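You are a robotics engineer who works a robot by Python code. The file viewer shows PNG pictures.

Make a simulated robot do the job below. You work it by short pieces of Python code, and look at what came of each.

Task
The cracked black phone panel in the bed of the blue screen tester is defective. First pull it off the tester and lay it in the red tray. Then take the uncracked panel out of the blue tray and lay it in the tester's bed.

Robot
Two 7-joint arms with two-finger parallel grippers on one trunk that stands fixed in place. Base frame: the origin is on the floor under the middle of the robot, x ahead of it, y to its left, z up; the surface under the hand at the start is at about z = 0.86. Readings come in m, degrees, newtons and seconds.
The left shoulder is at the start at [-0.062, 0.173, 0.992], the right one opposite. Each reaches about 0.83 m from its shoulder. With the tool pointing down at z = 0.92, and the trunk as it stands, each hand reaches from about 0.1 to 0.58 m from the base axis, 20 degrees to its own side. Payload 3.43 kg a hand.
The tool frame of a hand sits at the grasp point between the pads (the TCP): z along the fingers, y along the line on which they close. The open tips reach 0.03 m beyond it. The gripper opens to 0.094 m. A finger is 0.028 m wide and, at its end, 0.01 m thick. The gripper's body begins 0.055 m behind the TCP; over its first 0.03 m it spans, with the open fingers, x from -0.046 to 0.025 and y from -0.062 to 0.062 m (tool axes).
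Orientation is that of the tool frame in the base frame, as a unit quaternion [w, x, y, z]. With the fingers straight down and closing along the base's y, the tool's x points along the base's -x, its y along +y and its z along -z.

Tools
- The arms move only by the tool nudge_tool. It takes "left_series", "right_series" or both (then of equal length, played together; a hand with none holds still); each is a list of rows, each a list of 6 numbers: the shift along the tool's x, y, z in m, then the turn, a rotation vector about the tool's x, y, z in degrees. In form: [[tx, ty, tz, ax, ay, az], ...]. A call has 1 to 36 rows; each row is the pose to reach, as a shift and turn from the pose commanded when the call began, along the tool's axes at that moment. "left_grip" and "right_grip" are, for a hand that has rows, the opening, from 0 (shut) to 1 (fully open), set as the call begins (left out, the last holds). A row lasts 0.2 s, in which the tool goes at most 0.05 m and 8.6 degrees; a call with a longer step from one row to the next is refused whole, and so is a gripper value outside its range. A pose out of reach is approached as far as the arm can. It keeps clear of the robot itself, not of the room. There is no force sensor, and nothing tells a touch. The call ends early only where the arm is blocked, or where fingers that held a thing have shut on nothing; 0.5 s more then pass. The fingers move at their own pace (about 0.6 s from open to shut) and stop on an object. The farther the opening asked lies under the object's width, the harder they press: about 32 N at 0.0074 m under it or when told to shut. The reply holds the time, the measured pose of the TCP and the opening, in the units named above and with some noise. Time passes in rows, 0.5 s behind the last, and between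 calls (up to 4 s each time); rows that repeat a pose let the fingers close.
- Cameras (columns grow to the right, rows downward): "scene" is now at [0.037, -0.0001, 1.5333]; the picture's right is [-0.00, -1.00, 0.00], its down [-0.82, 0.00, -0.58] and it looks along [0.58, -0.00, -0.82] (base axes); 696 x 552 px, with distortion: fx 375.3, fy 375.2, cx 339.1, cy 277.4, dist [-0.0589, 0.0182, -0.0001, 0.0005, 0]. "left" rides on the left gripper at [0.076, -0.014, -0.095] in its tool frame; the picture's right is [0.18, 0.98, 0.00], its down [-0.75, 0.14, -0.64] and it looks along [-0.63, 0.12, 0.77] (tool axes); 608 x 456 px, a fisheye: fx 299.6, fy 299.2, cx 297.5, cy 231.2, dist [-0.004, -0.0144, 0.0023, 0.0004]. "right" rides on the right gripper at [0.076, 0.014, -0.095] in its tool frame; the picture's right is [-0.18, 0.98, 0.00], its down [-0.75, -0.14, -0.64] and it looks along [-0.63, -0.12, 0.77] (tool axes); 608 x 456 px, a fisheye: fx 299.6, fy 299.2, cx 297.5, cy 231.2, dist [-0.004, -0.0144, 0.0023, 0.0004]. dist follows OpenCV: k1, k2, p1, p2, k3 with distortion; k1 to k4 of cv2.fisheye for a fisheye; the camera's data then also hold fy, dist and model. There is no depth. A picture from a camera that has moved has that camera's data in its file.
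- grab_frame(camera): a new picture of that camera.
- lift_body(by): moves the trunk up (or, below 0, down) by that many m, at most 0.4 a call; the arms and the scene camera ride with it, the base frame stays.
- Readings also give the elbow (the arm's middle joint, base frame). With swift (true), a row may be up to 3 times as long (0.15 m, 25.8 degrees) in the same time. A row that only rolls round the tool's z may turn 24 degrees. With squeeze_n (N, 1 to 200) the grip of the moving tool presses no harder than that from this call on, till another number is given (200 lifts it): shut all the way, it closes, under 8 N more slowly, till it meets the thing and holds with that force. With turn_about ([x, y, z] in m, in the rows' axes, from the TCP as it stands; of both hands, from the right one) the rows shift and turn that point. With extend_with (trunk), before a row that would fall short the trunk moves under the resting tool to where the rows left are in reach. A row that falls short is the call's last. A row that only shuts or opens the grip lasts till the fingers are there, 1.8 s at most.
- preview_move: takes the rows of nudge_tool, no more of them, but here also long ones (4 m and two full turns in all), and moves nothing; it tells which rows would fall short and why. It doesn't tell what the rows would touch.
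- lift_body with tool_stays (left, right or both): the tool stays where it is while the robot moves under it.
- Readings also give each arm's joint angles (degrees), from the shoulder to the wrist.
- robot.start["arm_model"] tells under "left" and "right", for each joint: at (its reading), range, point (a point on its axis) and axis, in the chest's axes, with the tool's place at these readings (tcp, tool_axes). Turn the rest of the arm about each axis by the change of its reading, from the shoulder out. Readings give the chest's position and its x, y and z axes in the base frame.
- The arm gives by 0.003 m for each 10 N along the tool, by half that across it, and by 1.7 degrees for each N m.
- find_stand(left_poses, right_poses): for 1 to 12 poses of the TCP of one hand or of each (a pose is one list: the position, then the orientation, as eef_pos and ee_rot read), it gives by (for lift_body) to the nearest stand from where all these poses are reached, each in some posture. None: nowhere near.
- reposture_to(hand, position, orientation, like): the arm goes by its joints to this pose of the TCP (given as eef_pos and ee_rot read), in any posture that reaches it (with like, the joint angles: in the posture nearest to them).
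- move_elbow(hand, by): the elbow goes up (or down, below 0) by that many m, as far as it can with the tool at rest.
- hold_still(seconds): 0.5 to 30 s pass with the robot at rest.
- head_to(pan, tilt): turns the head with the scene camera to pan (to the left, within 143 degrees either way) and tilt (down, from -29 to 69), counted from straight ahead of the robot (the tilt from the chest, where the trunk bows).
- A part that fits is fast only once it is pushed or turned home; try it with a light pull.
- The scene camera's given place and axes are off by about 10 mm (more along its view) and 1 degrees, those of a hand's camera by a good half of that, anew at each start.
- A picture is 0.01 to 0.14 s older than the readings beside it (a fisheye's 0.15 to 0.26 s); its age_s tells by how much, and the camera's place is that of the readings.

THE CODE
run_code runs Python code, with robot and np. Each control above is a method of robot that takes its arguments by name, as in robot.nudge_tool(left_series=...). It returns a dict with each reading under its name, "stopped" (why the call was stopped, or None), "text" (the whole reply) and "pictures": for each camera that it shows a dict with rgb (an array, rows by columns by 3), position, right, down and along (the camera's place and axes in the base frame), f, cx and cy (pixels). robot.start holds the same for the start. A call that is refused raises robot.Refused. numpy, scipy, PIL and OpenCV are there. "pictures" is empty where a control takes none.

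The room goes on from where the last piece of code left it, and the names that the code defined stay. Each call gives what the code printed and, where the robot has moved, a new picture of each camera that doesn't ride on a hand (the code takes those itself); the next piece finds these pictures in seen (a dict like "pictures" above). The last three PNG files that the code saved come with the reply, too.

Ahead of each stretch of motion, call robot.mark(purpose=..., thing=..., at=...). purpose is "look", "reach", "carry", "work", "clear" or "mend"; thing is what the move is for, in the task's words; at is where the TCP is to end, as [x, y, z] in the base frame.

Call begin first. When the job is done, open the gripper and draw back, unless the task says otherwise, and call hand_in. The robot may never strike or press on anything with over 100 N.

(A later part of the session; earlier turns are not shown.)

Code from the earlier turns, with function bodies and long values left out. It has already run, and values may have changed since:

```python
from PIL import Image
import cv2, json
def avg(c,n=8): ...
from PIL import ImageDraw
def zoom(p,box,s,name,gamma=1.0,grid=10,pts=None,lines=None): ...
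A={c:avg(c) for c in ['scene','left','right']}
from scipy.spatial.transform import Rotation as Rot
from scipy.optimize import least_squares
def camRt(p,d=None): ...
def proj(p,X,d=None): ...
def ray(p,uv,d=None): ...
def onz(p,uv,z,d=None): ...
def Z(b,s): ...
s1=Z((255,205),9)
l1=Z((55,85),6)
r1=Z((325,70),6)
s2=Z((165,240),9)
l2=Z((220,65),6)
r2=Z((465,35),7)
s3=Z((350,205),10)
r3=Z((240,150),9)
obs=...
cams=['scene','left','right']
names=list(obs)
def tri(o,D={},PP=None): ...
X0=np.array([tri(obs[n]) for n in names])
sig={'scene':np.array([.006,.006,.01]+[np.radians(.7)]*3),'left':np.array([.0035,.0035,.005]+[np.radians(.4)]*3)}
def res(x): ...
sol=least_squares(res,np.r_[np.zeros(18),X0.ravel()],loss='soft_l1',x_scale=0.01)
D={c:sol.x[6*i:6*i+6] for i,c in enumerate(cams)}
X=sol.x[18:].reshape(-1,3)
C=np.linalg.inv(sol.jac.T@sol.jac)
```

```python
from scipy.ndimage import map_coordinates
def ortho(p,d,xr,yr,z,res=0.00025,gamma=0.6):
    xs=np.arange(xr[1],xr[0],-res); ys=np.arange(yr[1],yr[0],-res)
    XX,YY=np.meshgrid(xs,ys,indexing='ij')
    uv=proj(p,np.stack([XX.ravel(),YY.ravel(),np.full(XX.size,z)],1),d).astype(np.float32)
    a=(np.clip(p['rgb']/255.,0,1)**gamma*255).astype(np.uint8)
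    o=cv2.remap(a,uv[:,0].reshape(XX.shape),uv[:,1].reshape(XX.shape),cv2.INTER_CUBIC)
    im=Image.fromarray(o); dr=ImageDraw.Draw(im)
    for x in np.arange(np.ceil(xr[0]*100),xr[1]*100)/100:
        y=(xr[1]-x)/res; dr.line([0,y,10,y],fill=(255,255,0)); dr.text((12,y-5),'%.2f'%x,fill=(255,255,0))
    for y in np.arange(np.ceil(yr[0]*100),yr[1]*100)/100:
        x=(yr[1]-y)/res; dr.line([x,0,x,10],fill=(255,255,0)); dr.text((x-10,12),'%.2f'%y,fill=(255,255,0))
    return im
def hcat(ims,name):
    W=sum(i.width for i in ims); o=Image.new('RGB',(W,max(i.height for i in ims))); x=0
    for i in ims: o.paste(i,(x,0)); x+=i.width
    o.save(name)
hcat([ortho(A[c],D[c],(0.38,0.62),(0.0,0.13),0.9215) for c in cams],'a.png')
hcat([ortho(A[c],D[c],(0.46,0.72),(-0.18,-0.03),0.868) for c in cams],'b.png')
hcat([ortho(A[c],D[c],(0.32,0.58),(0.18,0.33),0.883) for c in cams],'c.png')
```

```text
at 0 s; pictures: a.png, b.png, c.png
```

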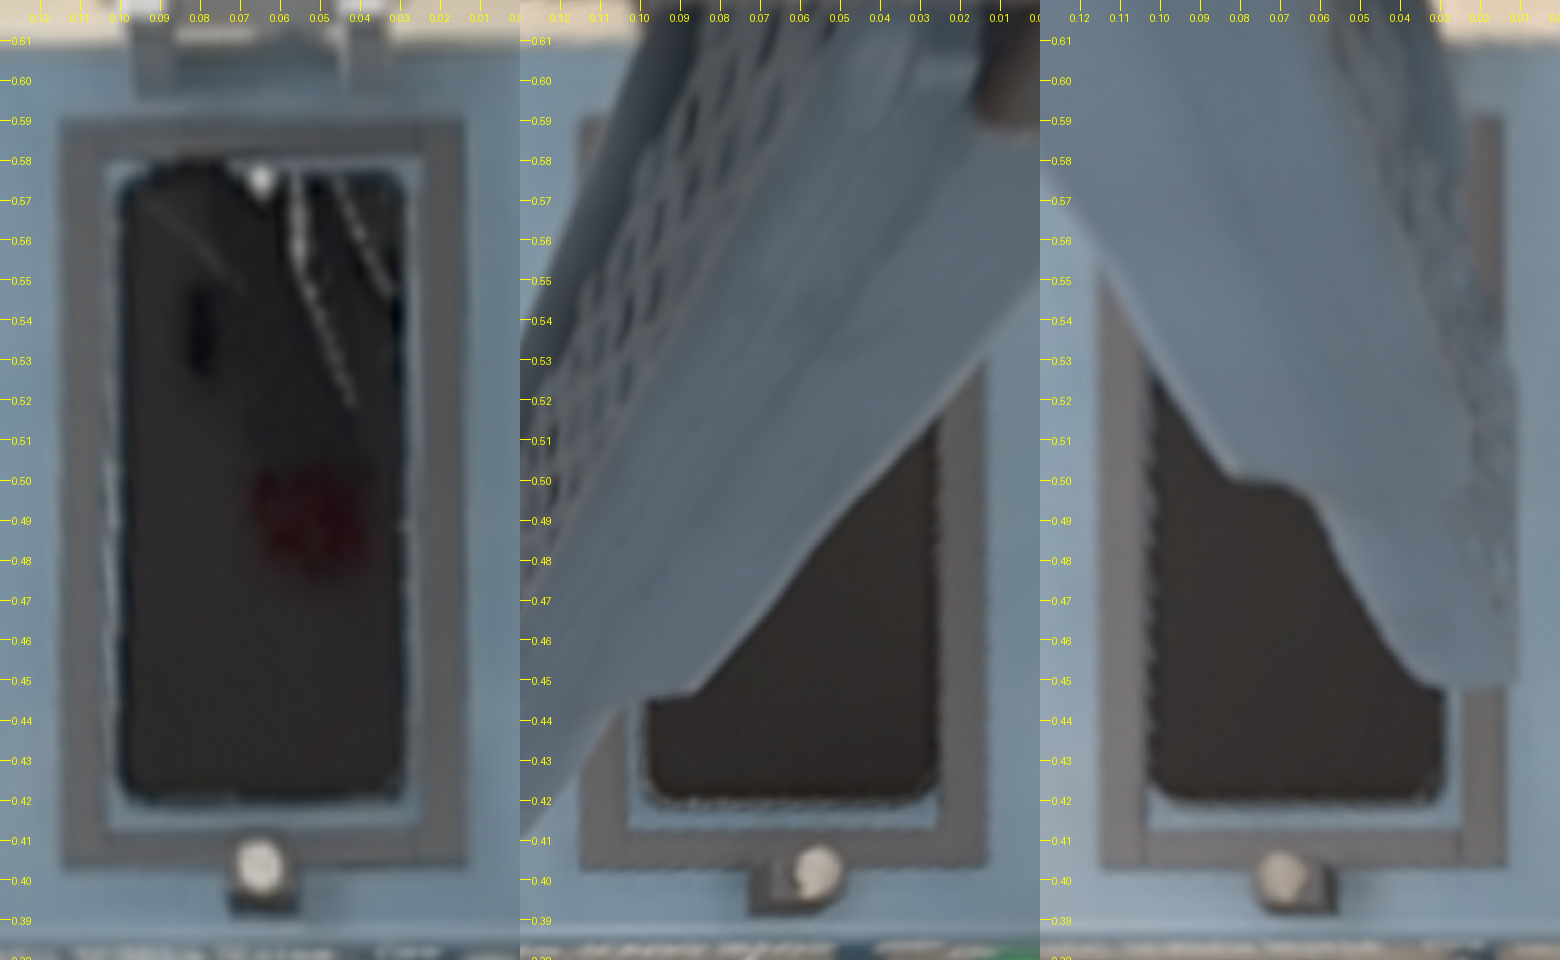

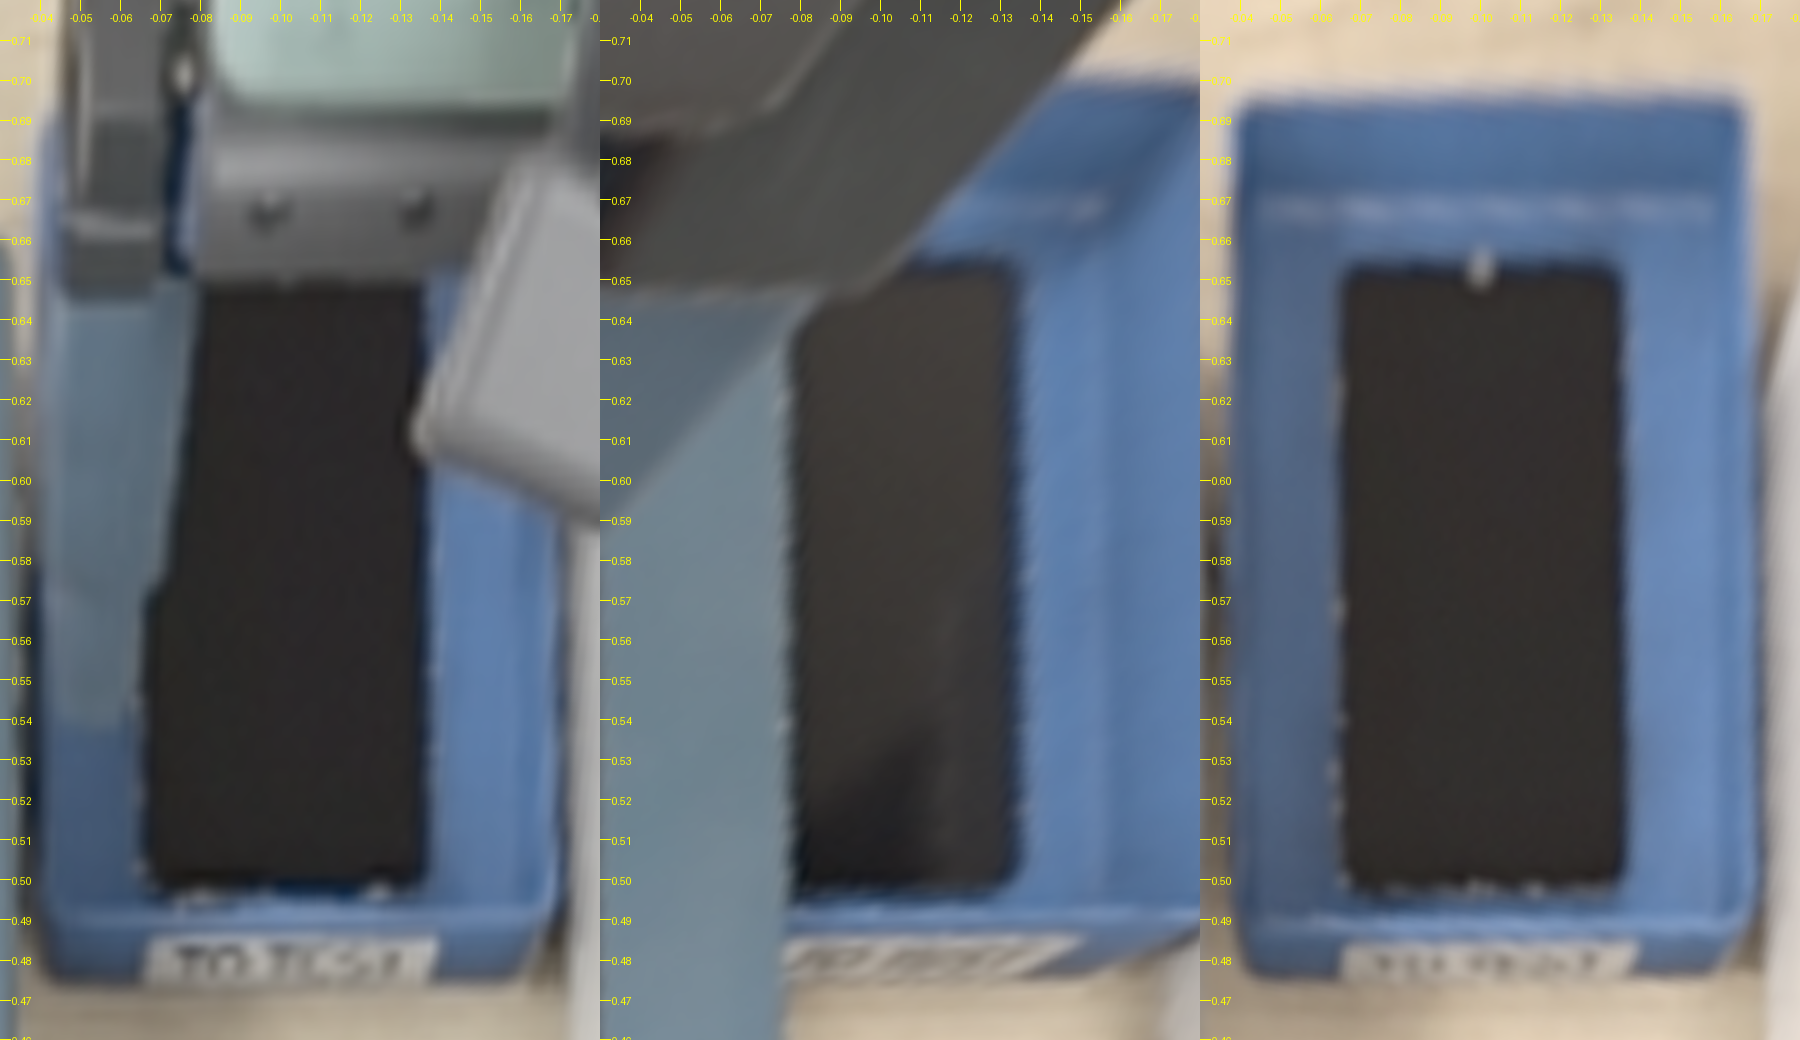

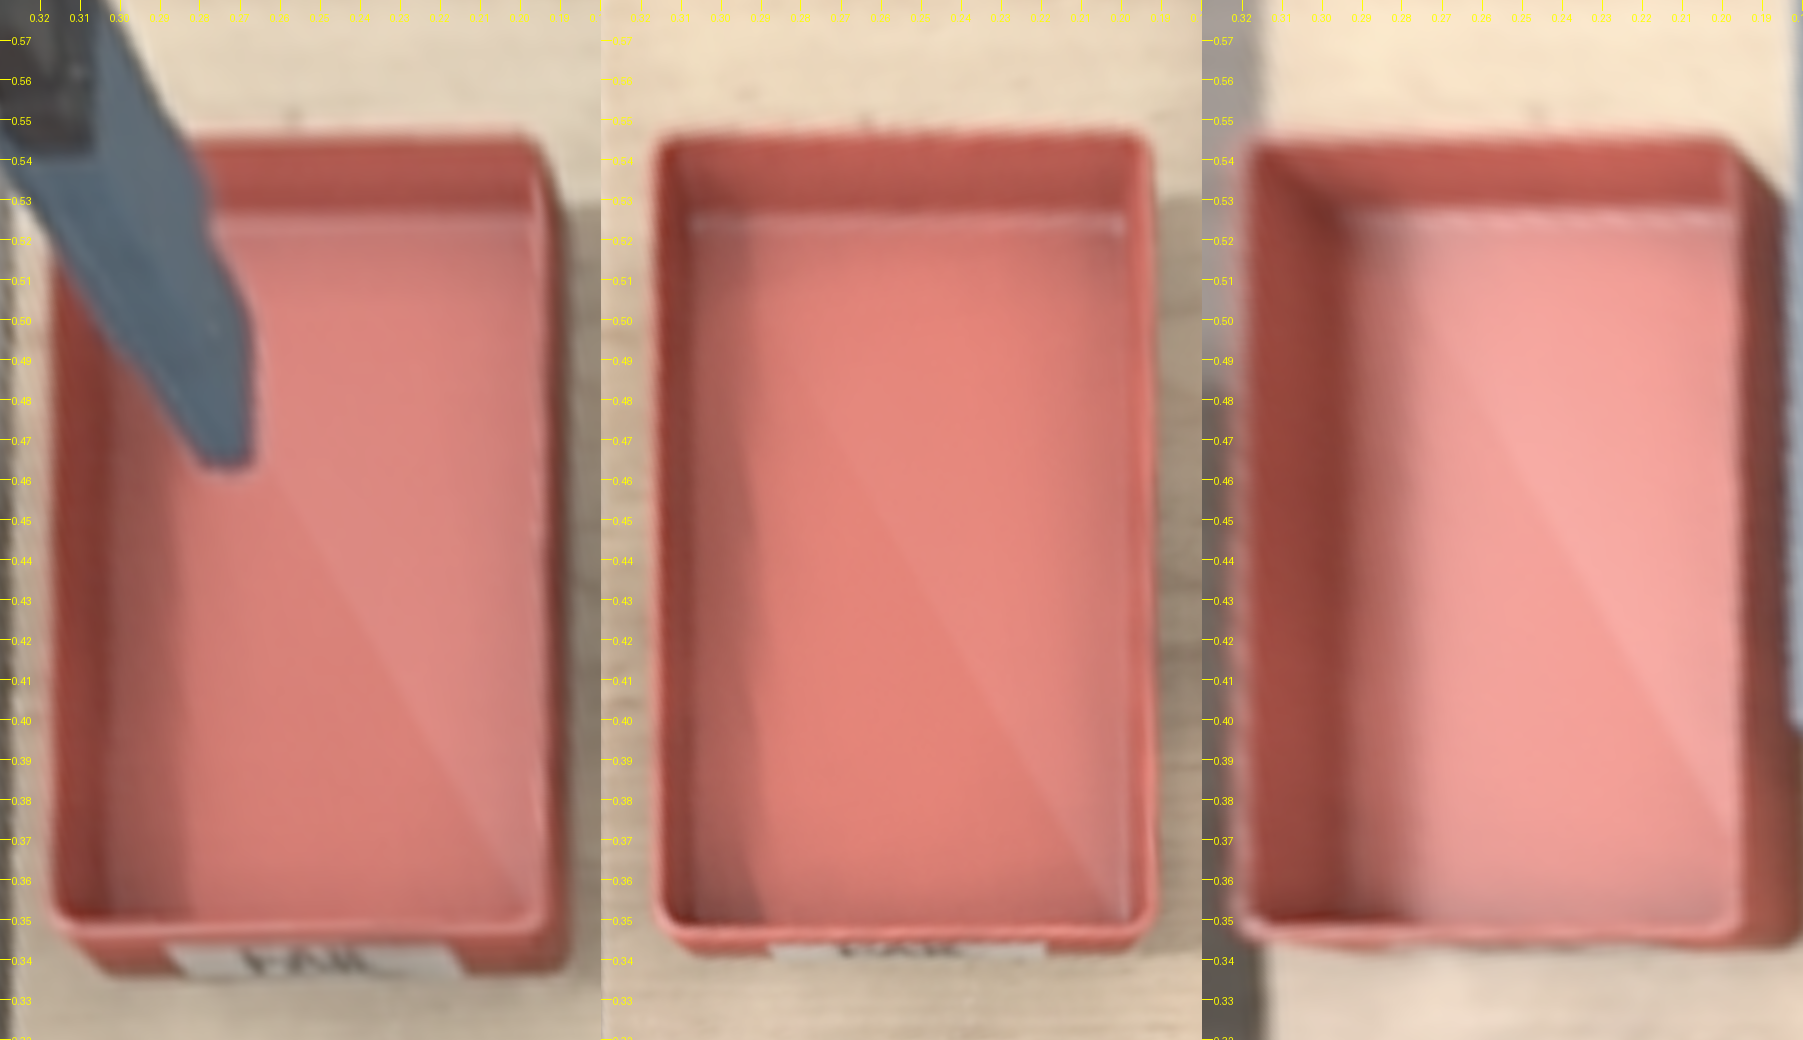

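```python
q=[0,0,1,0]
print(robot.find_stand(left_poses=[[0.497,0.064,0.95]+q,[0.497,0.064,1.03]+q,[0.444,0.254,0.893]+q],right_poses=[[0.575,-0.101,0.893]+q,[0.575,-0.101,1.0]+q,[0.497,0.064,0.95]+q,[0.497,0.064,1.03]+q])['text'])
hinge=onz(A['scene'],(316.5,220.8),0.935,D['scene']); print('hinge',hinge)
t,v=ray(A['scene'],(312.3,125.5),D['scene'])
for s in np.arange(0.6,0.85,0.02):
    p=t+s*v; print(p,np.linalg.norm(p-hinge))
S=robot.start
def qR(q): return Rot.from_quat([q[1],q[2],q[3],q[0]])
RD=qR([0,0,1,0])
cmd={h:(np.array(S[h+'_eef_pos']),qR(S[h+'_ee_rot'])) for h in ['left','right']}
def rows(h,poses):
    p0,R0=cmd[h]; return [list(map(float,np.r_[R0.inv().apply(np.array(p)-p0),(R0.inv()*R).as_rotvec(degrees=True)])) for p,R in poses]
print(robot.preview_move(left_series=rows('left',[([0.497,0.064,1.02],RD),([0.497,0.064,0.95],RD),([0.497,0.064,1.0],RD),([0.444,0.254,0.99],RD),([0.444,0.254,0.893],RD)]))['text'])
print(robot.preview_move(right_series=rows('right',[([0.55,-0.101,1.0],RD),([0.55,-0.101,0.893],RD),([0.56,-0.101,0.893],RD),([0.575,-0.101,0.893],RD),([0.575,-0.101,1.0],RD),([0.497,0.064,1.0],RD),([0.497,0.064,0.95],RD)]))['text'])
```

```text
by: None
hinge [0.6088 0.0652 0.935 ]
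[0.5295 0.0546 1.2214] 0.29737490226381763
[0.5463 0.0563 1.2107] 0.2828253970108014
[0.5631 0.0579 1.2   ] 0.26897690958931747
[0.5799 0.0595 1.1892] 0.2559432565826306
[0.5967 0.0611 1.1785] 0.24385512766399772
[0.6135 0.0628 1.1678] 0.23285982046271306
[0.6303 0.0644 1.1571] 0.22311895635250134
[0.6471 0.066  1.1464] 0.21480326203698988
[0.6639 0.0676 1.1356] 0.2080836708625503
[0.6807 0.0693 1.1249] 0.20311865196858833
[0.6975 0.0709 1.1142] 0.2000388949065628
[0.7143 0.0725 1.1035] 0.19893197875993016
[0.7311 0.0741 1.0927] 0.19983069051385413
every row is in reach
right hand would fall short: row 1, 2, 3, 4, 5, 6, 7 (row 1: the arm is stretched; short by 0.057 m and 0.0 degrees; the last pose is in reach with the trunk moved by 0.05 m; with extend_with the robot looks for a place from which the rows are in reach)
at 0 s; pictures: scene
```

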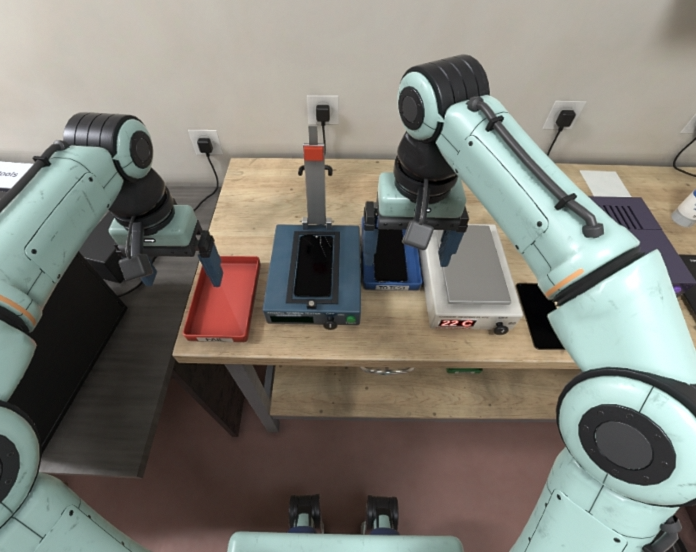

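```python
def Rq(R):
    x=R.as_quat(); return [float(x[3]),float(x[0]),float(x[1]),float(x[2])]
def lean(a,yaw=0): return Rot.from_euler('z',yaw,degrees=True)*Rot.from_euler('y',-a,degrees=True)*RD   # fingers point forward by a
print(lean(10).apply([0,0,1]))
for a in [0,10,20]:
  for p in [[0.55,-0.101,0.893],[0.575,-0.101,0.893],[0.55,-0.101,0.93],[0.575,-0.101,0.93],[0.55,-0.101,0.98],[0.575,-0.101,0.98],[0.52,-0.101,0.98],[0.497,0.064,0.98],[0.497,0.064,0.95],[0.475,0.064,0.98]]:
    print(a,p,robot.find_stand(right_poses=[p+Rq(lean(a))])['text'],'|',robot.preview_move(right_series=rows('right',[(p,lean(a))]))['text'][:190])
```

```text
[ 0.1736  0.     -0.9848]
0 [0.55, -0.101, 0.893] by: None | every row is in reach
0 [0.575, -0.101, 0.893] by: None | right hand would fall short: row 1 (row 1: the arm is stretched; short by 0.051 m and 0.0 degrees; the last pose is in reach with the trunk moved by 0.05 m; with extend_with the robot looks 
0 [0.55, -0.101, 0.93] by: None | right hand would fall short: row 1 (row 1: the arm is stretched; short by 0.019 m and 0.0 degrees; the last pose is in reach with the trunk moved by 0.05 m; with extend_with the robot looks 
0 [0.575, -0.101, 0.93] by: None | right hand would fall short: row 1 (row 1: the arm is stretched; short by 0.066 m and 0.0 degrees; the last pose is in reach with the trunk moved by 0.05 m; with extend_with the robot looks 
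0 [0.55, -0.101, 0.98] by: None | right hand would fall short: row 1 (row 1: the arm is stretched; short by 0.044 m and 0.0 degrees; the last pose is in reach with the trunk moved by 0.05 m; with extend_with the robot looks 
0 [0.575, -0.101, 0.98] by: None | right hand would fall short: row 1 (row 1: the arm is stretched; short by 0.089 m and 0.0 degrees; no clear posture reaches the last pose from here; it does with the tool turned by [0.0, -30
0 [0.52, -0.101, 0.98] by: None | every row is in reach
0 [0.497, 0.064, 0.98] by: None | right hand would fall short: row 1 (row 1: the arm is stretched; short by 0.03 m and 0.0 degrees; the last pose is in reach with the trunk moved by 0.05 m; with extend_with the robot looks f
0 [0.497, 0.064, 0.95] by: None | right hand would fall short: row 1 (row 1: the arm is stretched; short by 0.011 m and 0.0 degrees; the last pose is in reach with the trunk moved by 0.05 m; with extend_with the robot looks 
0 [0.475, 0.064, 0.98] by: None | every row is in reach
10 [0.55, -0.101, 0.893] by: 0.0 | every row is in reach
10 [0.575, -0.101, 0.893] by: None | every row is in reach
10 [0.55, -0.101, 0.93] by: None | every row is in reach
10 [0.575, -0.101, 0.93] by: None | every row is in reach
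10 [0.55, -0.101, 0.98] by: None | every row is in reach
10 [0.575, -0.101, 0.98] by: None | right hand would fall short: row 1 (row 1: the arm is stretched; short by 0.024 m and 1.0 degrees; the last pose is in reach with the trunk moved by 0.05 m; with extend_with the robot looks 
10 [0.52, -0.101, 0.98] by: 0.0 | every row is in reach
10 [0.497, 0.064, 0.98] by: None | every row is in reach
10 [0.497, 0.064, 0.95] by: None | every row is in reach
10 [0.475, 0.064, 0.98] by: 0.0 | every row is in reach
20 [0.55, -0.101, 0.893] by: 0.0 | every row is in reach
20 [0.575, -0.101, 0.893] by: 0.0 | every row is in reach
20 [0.55, -0.101, 0.93] by: 0.0 | every row is in reach
20 [0.575, -0.101, 0.93] by: 0.0 | every row is in reach
20 [0.55, -0.101, 0.98] by: 0.0 | every row is in reach
20 [0.575, -0.101, 0.98] by: None | every row is in reach
20 [0.52, -0.101, 0.98] by: 0.0 | every row is in reach
20 [0.497, 0.064, 0.98] by: 0.0 | every row is in reach
20 [0.497, 0.064, 0.95] by: 0.0 | every row is in reach
20 [0.475, 0.064, 0.98] by: 0.0 | every row is in reach
at 0 s; pictures: scene
```

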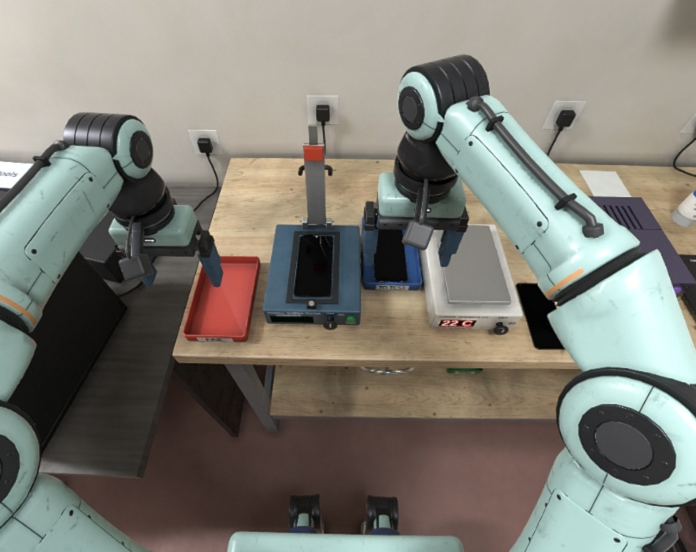

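```python
for h in ['left','right']:
    p0,R0=cmd[h]; L=[]
    for sg in [1,-1]:
        for poly in [[(0.014,0.047,0.03),(-0.014,0.047,0.03),(-0.014,0.057,0.03),(0.014,0.057,0.03),(0.014,0.047,0.03)],[(0.014,0.047,0.03),(0.014,0.047,0.0),(-0.014,0.047,0.0),(-0.014,0.047,0.03)],[(0.014,0.047,0.008),(0.014,0.057,0.008)]]:
            L.append(proj(A[h],p0+R0.apply(np.array(poly)*[1,sg,1]),D[h]))
    zoom(A[h],(70,120,520,350),4,h+'.png',0.55,grid=20,lines=L)
zoom(A['scene'],(340,160,490,280),8,'s.png',0.6,lines=[proj(A['scene'],cmd['right'][0]+cmd['right'][1].apply(np.array([(0.014,0.047,0.03),(-0.014,0.047,0.03),(-0.014,0.057,0.03),(0.014,0.057,0.03),(0.014,0.047,0.03),(0.014,0.047,-0.055),(0.025,0.047,-0.055),(0.025,0.,-0.055)])*[1,sg,1]),D['scene']) for sg in [1,-1]])
```

```text
at 0 s; pictures: left.png, right.png, s.png
```

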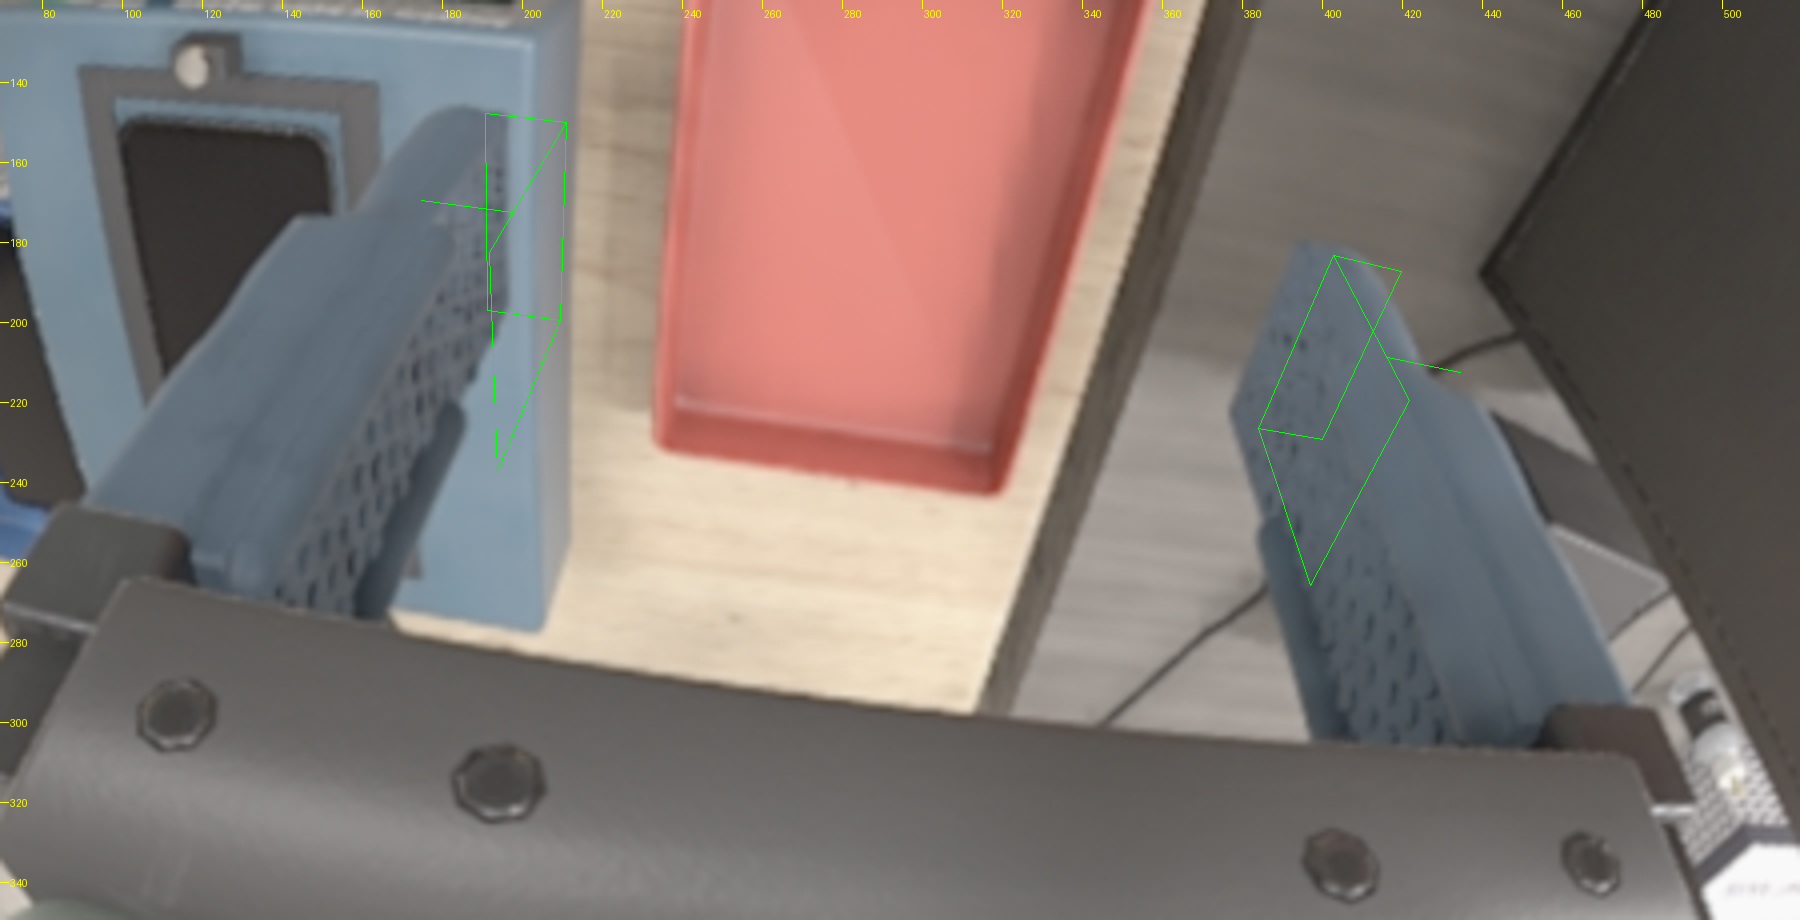

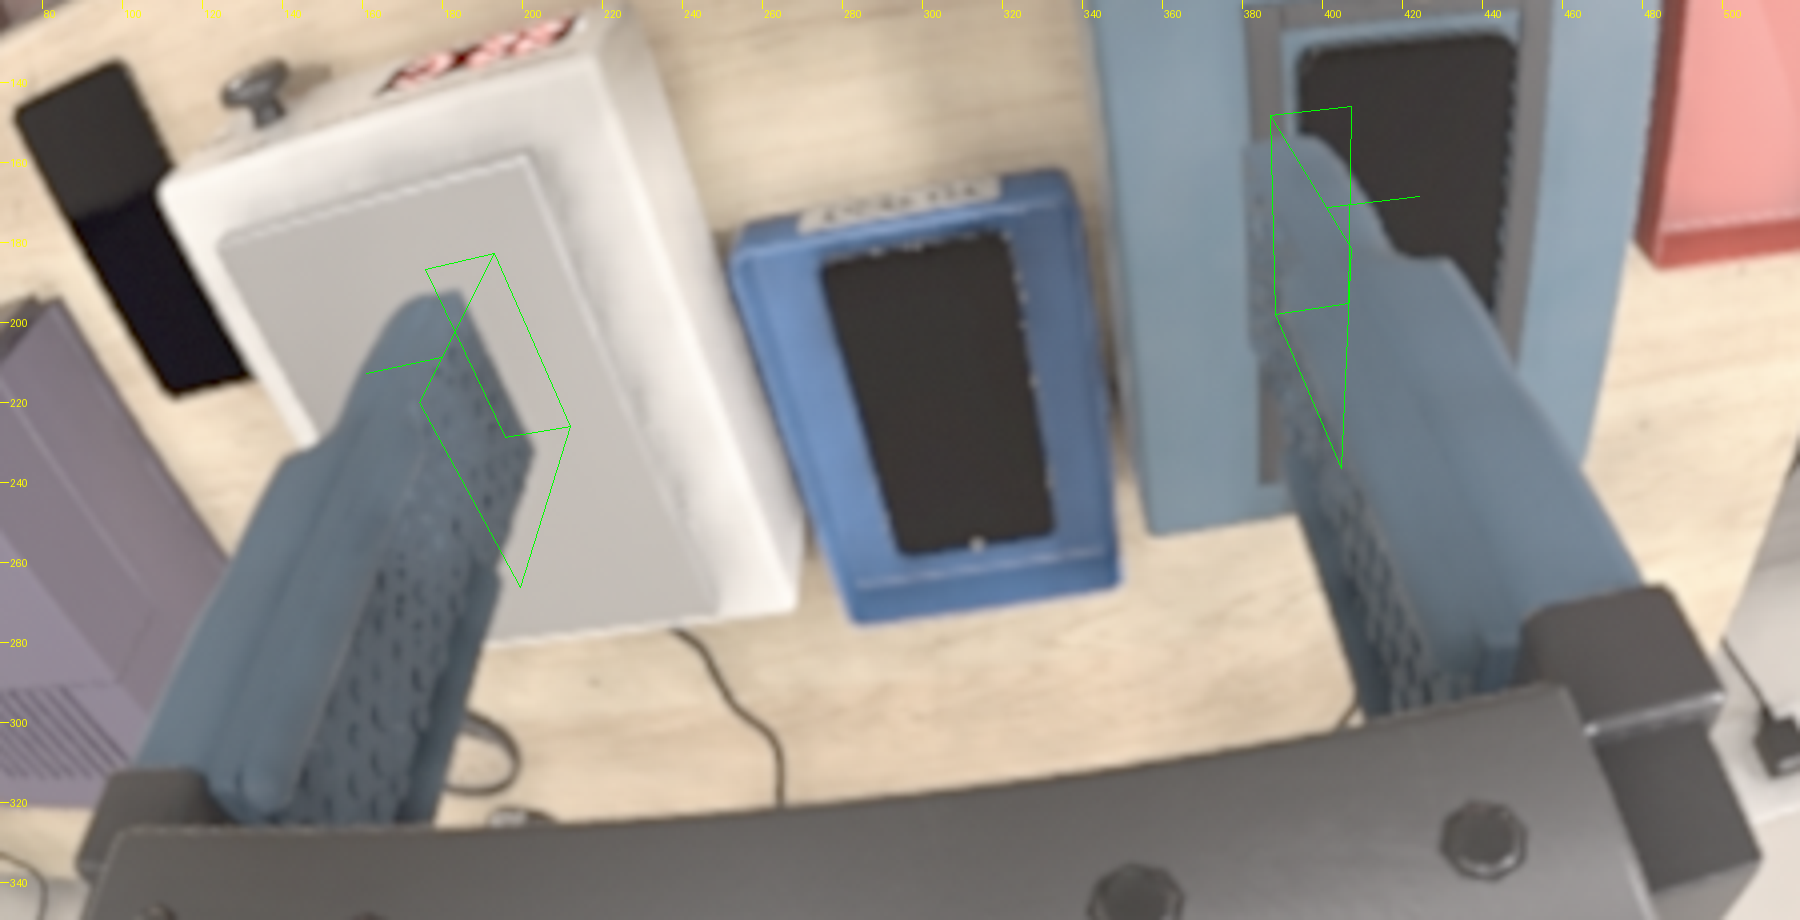

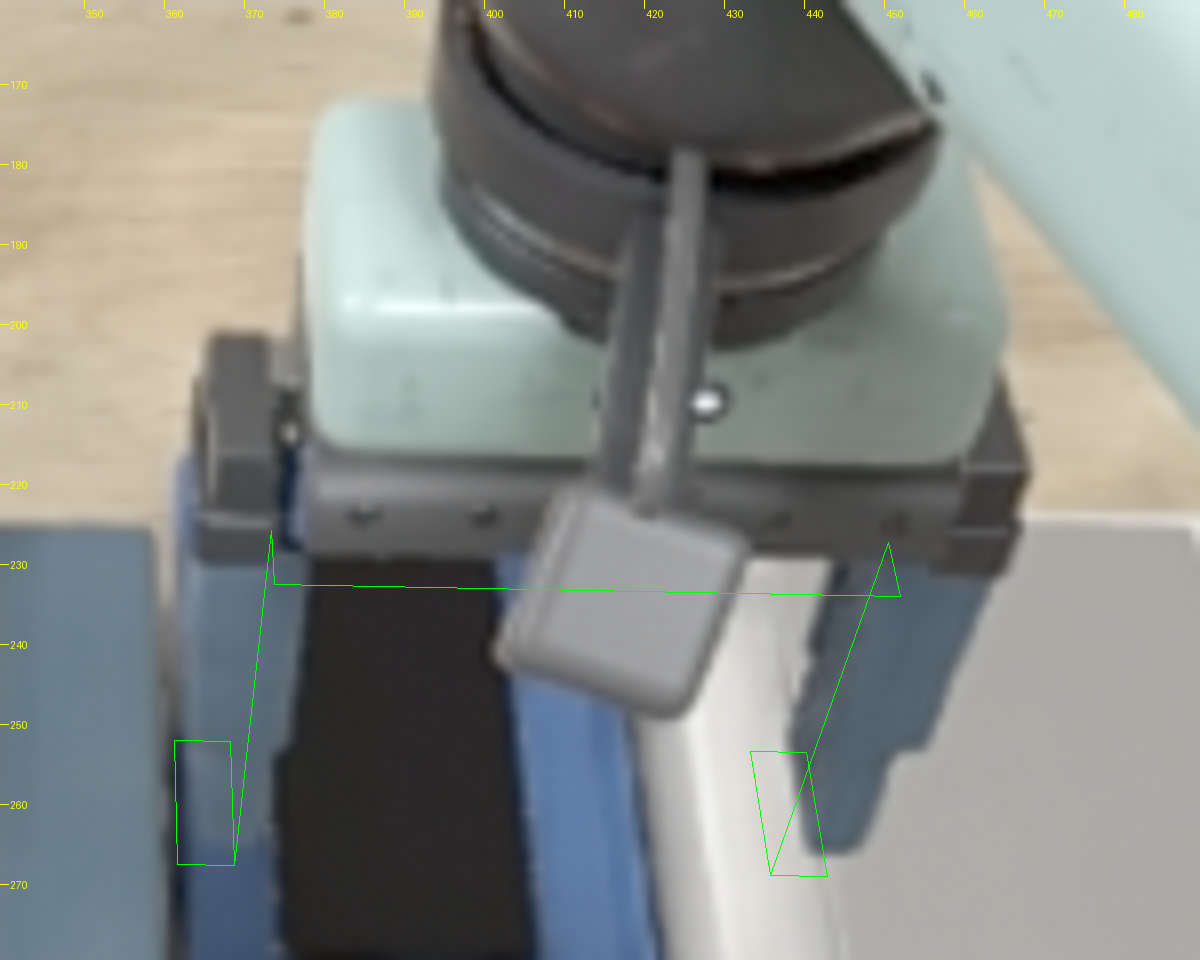

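```python
h1=Z((70,120),4); s4=Z((340,160),8); h2=Z((0,0),2)
# (hand carrying the point, camera, feature, uv)
gobs=[('left','left',('f',1,-1),h1(507,113)),('left','left',('f',-1,-1),h1(507,302)),('left','left',('f',1,1),h1(1297,240)),('left','left',('f',-1,1),h1(1229,408)),
('right','right',('f',1,-1),h1(460,290)),('right','right',('f',-1,-1),h1(535,452)),('right','right',('f',1,1),h1(1243,146)),('right','right',('f',-1,1),h1(1249,343)),
('left','left',('s',1,-1),h1(176,714)),('left','left',('s',0,-1),h1(498,783)),('left','left',('s',0,1),h1(1341,865)),('left','left',('s',1,1),h1(1590,863)),
('right','right',('s',1,-1),h2(215,707)),('right','right',('s',0,-1),h2(320,713)),('right','right',('s',0,1),h2(708,692)),('right','right',('s',1,1),h1(1484,839)),
('right','scene',('s',1,1),s4(366,515)),('right','scene',('s',0,1),s4(484,516)),('right','scene',('s',0,-1),s4(778,520)),('right','scene',('s',1,-1),s4(892,521)),
('right','scene',('f',1,-1),s4(806,853)),('right','scene',('f',-1,-1),s4(790,735)),('right','scene',('f',1,1),s4(268,840)),
('left','scene',('s',0,-1),s2(68,114)),('left','scene',('s',1,-1),s2(188,116)),('left','scene',('f',1,-1),s2(437,420))]
T0={h:(np.array(S[h+'_eef_pos']),qR(S[h+'_ee_rot'])) for h in ['left','right']}
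# tool pose implied by the camera data (same reading)
def mount(h):
    sg=1 if h=='left' else -1
    return np.array([0.076,-0.014*sg,-0.095])
for h in T0:
    R,t=camRt(A[h]); print(h,T0[h][1].inv().apply(t-T0[h][0]),T0[h][1].inv().as_matrix()@R)
def gpt(f,g):
    if f[0]=='f': return np.array([f[1]*g[0],f[2]*g[1],g[2]])
    return np.array([g[3],f[2]*(g[5] if f[1] else g[4]),g[6]])
g0=np.array([0.013,0.047,0.03,0.024,0.018,0.032,-0.066]); gs=np.array([.002,.0007,.001,.002,.01,.01,.01])
for k in ['redFloorFR','tFL','tFR','tNL','tNR']: obs.pop(k,None)
names=list(obs); X0=np.array([tri(obs[n],D) for n in names])
def res(x):
    Dd={c:x[6*i:6*i+6] for i,c in enumerate(cams)}; g=x[18:25]; X=x[25:].reshape(-1,3); r=[]
    for n,Xn in zip(names,X):
        for c,uv in obs[n].items(): r+=list((proj(A[c],Xn,Dd[c])[0]-uv)/0.3)
    for h,c,f,uv in gobs:
        r+=list((proj(A[c],T0[h][0]+T0[h][1].apply(gpt(f,g)),Dd[c])[0]-uv)/(0.6 if c=='scene' else 1.0))
    for c in cams: r+=list(Dd[c]/sig[c])
    r+=list((g-g0)/gs)
    zz=X[:6,2]; r+=list((zz-zz.mean())/0.0005)
    return np.array(r)
sol=least_squares(res,np.r_[np.concatenate([D[c] for c in cams]),g0,X0.ravel()],loss='soft_l1',x_scale=0.01)
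D={c:sol.x[6*i:6*i+6] for i,c in enumerate(cams)}; g=sol.x[18:25]; X=sol.x[25:].reshape(-1,3)
for c in cams: print(c,D[c][:3],np.degrees(D[c][3:]))
print(g)
for n,b in zip(names,X): print(n,b,[np.round(proj(A[c],b,D[c])[0]-uv,1).tolist() for c,uv in obs[n].items()])
for h,c,f,uv in gobs: print(h,c,f,np.round(proj(A[c],T0[h][0]+T0[h][1].apply(gpt(f,g)),D[c])[0]-uv,1))
C=np.linalg.inv(sol.jac.T@sol.jac); print(np.sqrt(np.diag(C))[25:31])
# finger outer profile on the camera-side face
def ontoolx(h,uv,x):
    t,v=ray(A[h],uv,D[h]); t=T0[h][1].inv().apply(t-T0[h][0]); v=T0[h][1].inv().apply(v); return t+v*(x-t[0])/v[0]
for xy in [(507,113),(465,105),(430,118),(355,212),(297,218),(200,360),(90,500)]: print(xy,ontoolx('left',h1(*xy),0.013))
```

```text
left [ 0.076  -0.0149 -0.0936] [[ 0.183  -0.7532 -0.6318]
 [ 0.9831  0.1408  0.1169]
 [ 0.0009 -0.6425  0.7662]]
right [ 0.076   0.0154 -0.0954] [[-0.1837 -0.7532 -0.6316]
 [ 0.983  -0.1439 -0.1142]
 [-0.0049 -0.6418  0.7668]]
scene [-0.012   0.009  -0.0136] [ 0.3889 -0.4276 -0.744 ]
left [0.0043 0.0039 0.0023] [ 0.8822 -0.5253  0.2092]
right [ 0.0048 -0.0043  0.003 ] [-0.122   0.1086  0.7787]
[ 0.0133  0.0475  0.0298  0.0239  0.0214  0.039  -0.0634]
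oNL [0.4028 0.1205 0.9192] [[-0.1, -0.0], [-0.0, 0.0], [-0.1, -0.0]]
oNR [0.4026 0.0186 0.9193] [[0.1, -0.1], [0.1, -0.3], [0.0, 0.2]]
oFL [0.5911 0.1195 0.9192] [[0.0, 0.0], [0.0, 0.0]]
oFR [0.5912 0.018  0.9192] [[-0.1, -0.1], [-0.1, -0.1]]
iNL [0.4128 0.1087 0.9193] [[0.0, 0.0], [0.1, 0.1], [-0.1, -0.2]]
iNR [0.413  0.0306 0.9187] [[0.2, 0.2], [-0.2, 0.1], [0.4, -0.0]]
mag [0.3958 0.0695 0.9321] [[-0.0, -0.2], [0.0, -0.2], [-0.0, 0.1]]
dLT [0.3851 0.1517 0.8987] [[-0.1, -0.2], [0.0, 0.0], [-0.1, -0.1]]
dRT [0.3851 0.068  0.8979] [[-0.1, -0.0], [-0.0, -0.2], [-0.0, 0.3]]
dLB [0.3849 0.1523 0.8776] [[0.1, -0.4], [0.0, 0.1], [-0.0, -0.6]]
dRB [0.3851 0.0676 0.8763] [[0.1, -0.3], [0.1, -0.0], [-0.0, -0.1]]
knot [0.5701 0.2702 0.859 ] [[0.1, 0.2], [0.0, -0.0], [0.1, 0.1]]
tcorner [0.3159 0.3442 0.8584] [[0.1, 0.2], [0.0, -0.1], [0.1, 0.5]]
labLT [ 0.4761 -0.0604  0.8782] [[0.1, 0.1], [0.1, 0.0]]
labRT [ 0.4803 -0.1341  0.8717] [[0.2, -0.0], [0.1, -0.0]]
failL [0.3457 0.2955 0.8805] [[-0.2, 0.1], [-0.1, 0.1]]
failR [0.3467 0.2249 0.8762] [[-0.2, 0.2], [-0.1, 0.1]]
redFloorFL [0.5394 0.3168 0.8642] [[0.0, -0.1], [0.0, 0.1]]
left left ('f', 1, -1) [0.1 0.4]
left left ('f', -1, -1) [0.3 0.6]
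left left ('f', 1, 1) [0.  0.1]
left left ('f', -1, 1) [0.1 0.5]
right right ('f', 1, -1) [-0.9  0.1]
right right ('f', -1, -1) [-0.3 -0.3]
right right ('f', 1, 1) [-0.9 -0.4]
right right ('f', -1, 1) [-0.3 -2.6]
left left ('s', 1, -1) [-0.1  0.4]
left left ('s', 0, -1) [-0.2  0. ]
left left ('s', 0, 1) [-0.  -0.3]
left left ('s', 1, 1) [ 0.2 -0.4]
right right ('s', 1, -1) [0.2 1. ]
right right ('s', 0, -1) [0.2 1.1]
right right ('s', 0, 1) [ 0.1 -0.3]
right right ('s', 1, 1) [-0.2 -0.6]
right scene ('s', 1, 1) [0.2 0.2]
right scene ('s', 0, 1) [0.3 0.3]
right scene ('s', 0, -1) [-0.3  0.2]
right scene ('s', 1, -1) [0.3 0.3]
right scene ('f', 1, -1) [-0.2 -0.4]
right scene ('f', -1, -1) [-0.8 -0.3]
right scene ('f', 1, 1) [-0.8  0.5]
left scene ('s', 0, -1) [ 0.  -0.2]
left scene ('s', 1, -1) [ 0.  -0.3]
left scene ('f', 1, -1) [ 0.1 -0.1]
[0.0013 0.0005 0.0018 0.0013 0.0005 0.0018]
(507, 113) [ 0.013  -0.0479  0.0308]
(465, 105) [ 0.013  -0.0535  0.0319]
(430, 118) [ 0.013  -0.0563  0.0274]
(355, 212) [ 0.013  -0.0562  0.0045]
(297, 218) [ 0.013  -0.0618  0.0022]
(200, 360) [ 0.013  -0.0603 -0.022 ]
(90, 500) [ 0.013  -0.0614 -0.04  ]
at 0 s; pictures: none, as the robot has not moved
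```

```python
for z in [0.893,0.98]:
  for x in [0.47,0.48,0.49,0.5,0.51,0.52,0.53,0.54,0.55]:
    print(x,z,robot.find_stand(right_poses=[[x,-0.096,z]+q])['text'])
print(robot.preview_move(right_series=rows('right',[([0.565,-0.096,0.975],RD)]))['text'])
print(robot.preview_move(right_series=rows('right',[([0.585,-0.096,0.893],RD)]))['text'])
print(robot.preview_move(right_series=rows('right',[([0.595,-0.096,0.893],RD)]))['text'])
hcat([ortho(A[c],D[c],(0.38,0.62),(0.0,0.13),0.9192) for c in cams],'a.png')
hcat([ortho(A[c],D[c],(0.46,0.72),(-0.18,-0.03),0.865) for c in cams],'b.png')
hcat([ortho(A[c],D[c],(0.32,0.58),(0.18,0.33),0.883) for c in cams],'c.png')
```

```text
0.47 0.893 by: 0.0
0.48 0.893 by: 0.0
0.49 0.893 by: 0.0
0.5 0.893 by: 0.0
0.51 0.893 by: 0.0
0.52 0.893 by: None
0.53 0.893 by: None
0.54 0.893 by: None
0.55 0.893 by: None
0.47 0.98 by: 0.0
0.48 0.98 by: 0.0
0.49 0.98 by: 0.0
0.5 0.98 by: None
0.51 0.98 by: None
0.52 0.98 by: None
0.53 0.98 by: None
0.54 0.98 by: None
0.55 0.98 by: None
right hand would fall short: row 1 (row 1: the arm is stretched; short by 0.071 m and 0.0 degrees; the last pose is in reach with the trunk moved by 0.05 m; with extend_with the robot looks for a place from which the rows are in reach)
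right hand would fall short: row 1 (row 1: the arm is stretched; short by 0.074 m and 0.0 degrees; no clear posture reaches the last pose from here; it does with the tool turned by [21.0, -21.0, 0.0] degrees about the base axes; with extend_with the robot looks for a place from which the rows are in reach)
right hand would fall short: row 1 (row 1: the arm is stretched; short by 0.091 m and 0.0 degrees; no clear posture reaches the last pose from here; it does with the tool turned by [0.0, -30.0, 0.0] degrees about the base axes; with extend_with the robot looks for a place from which the rows are in reach)
at 0 s; pictures: scene, a.png, b.png, c.png
```

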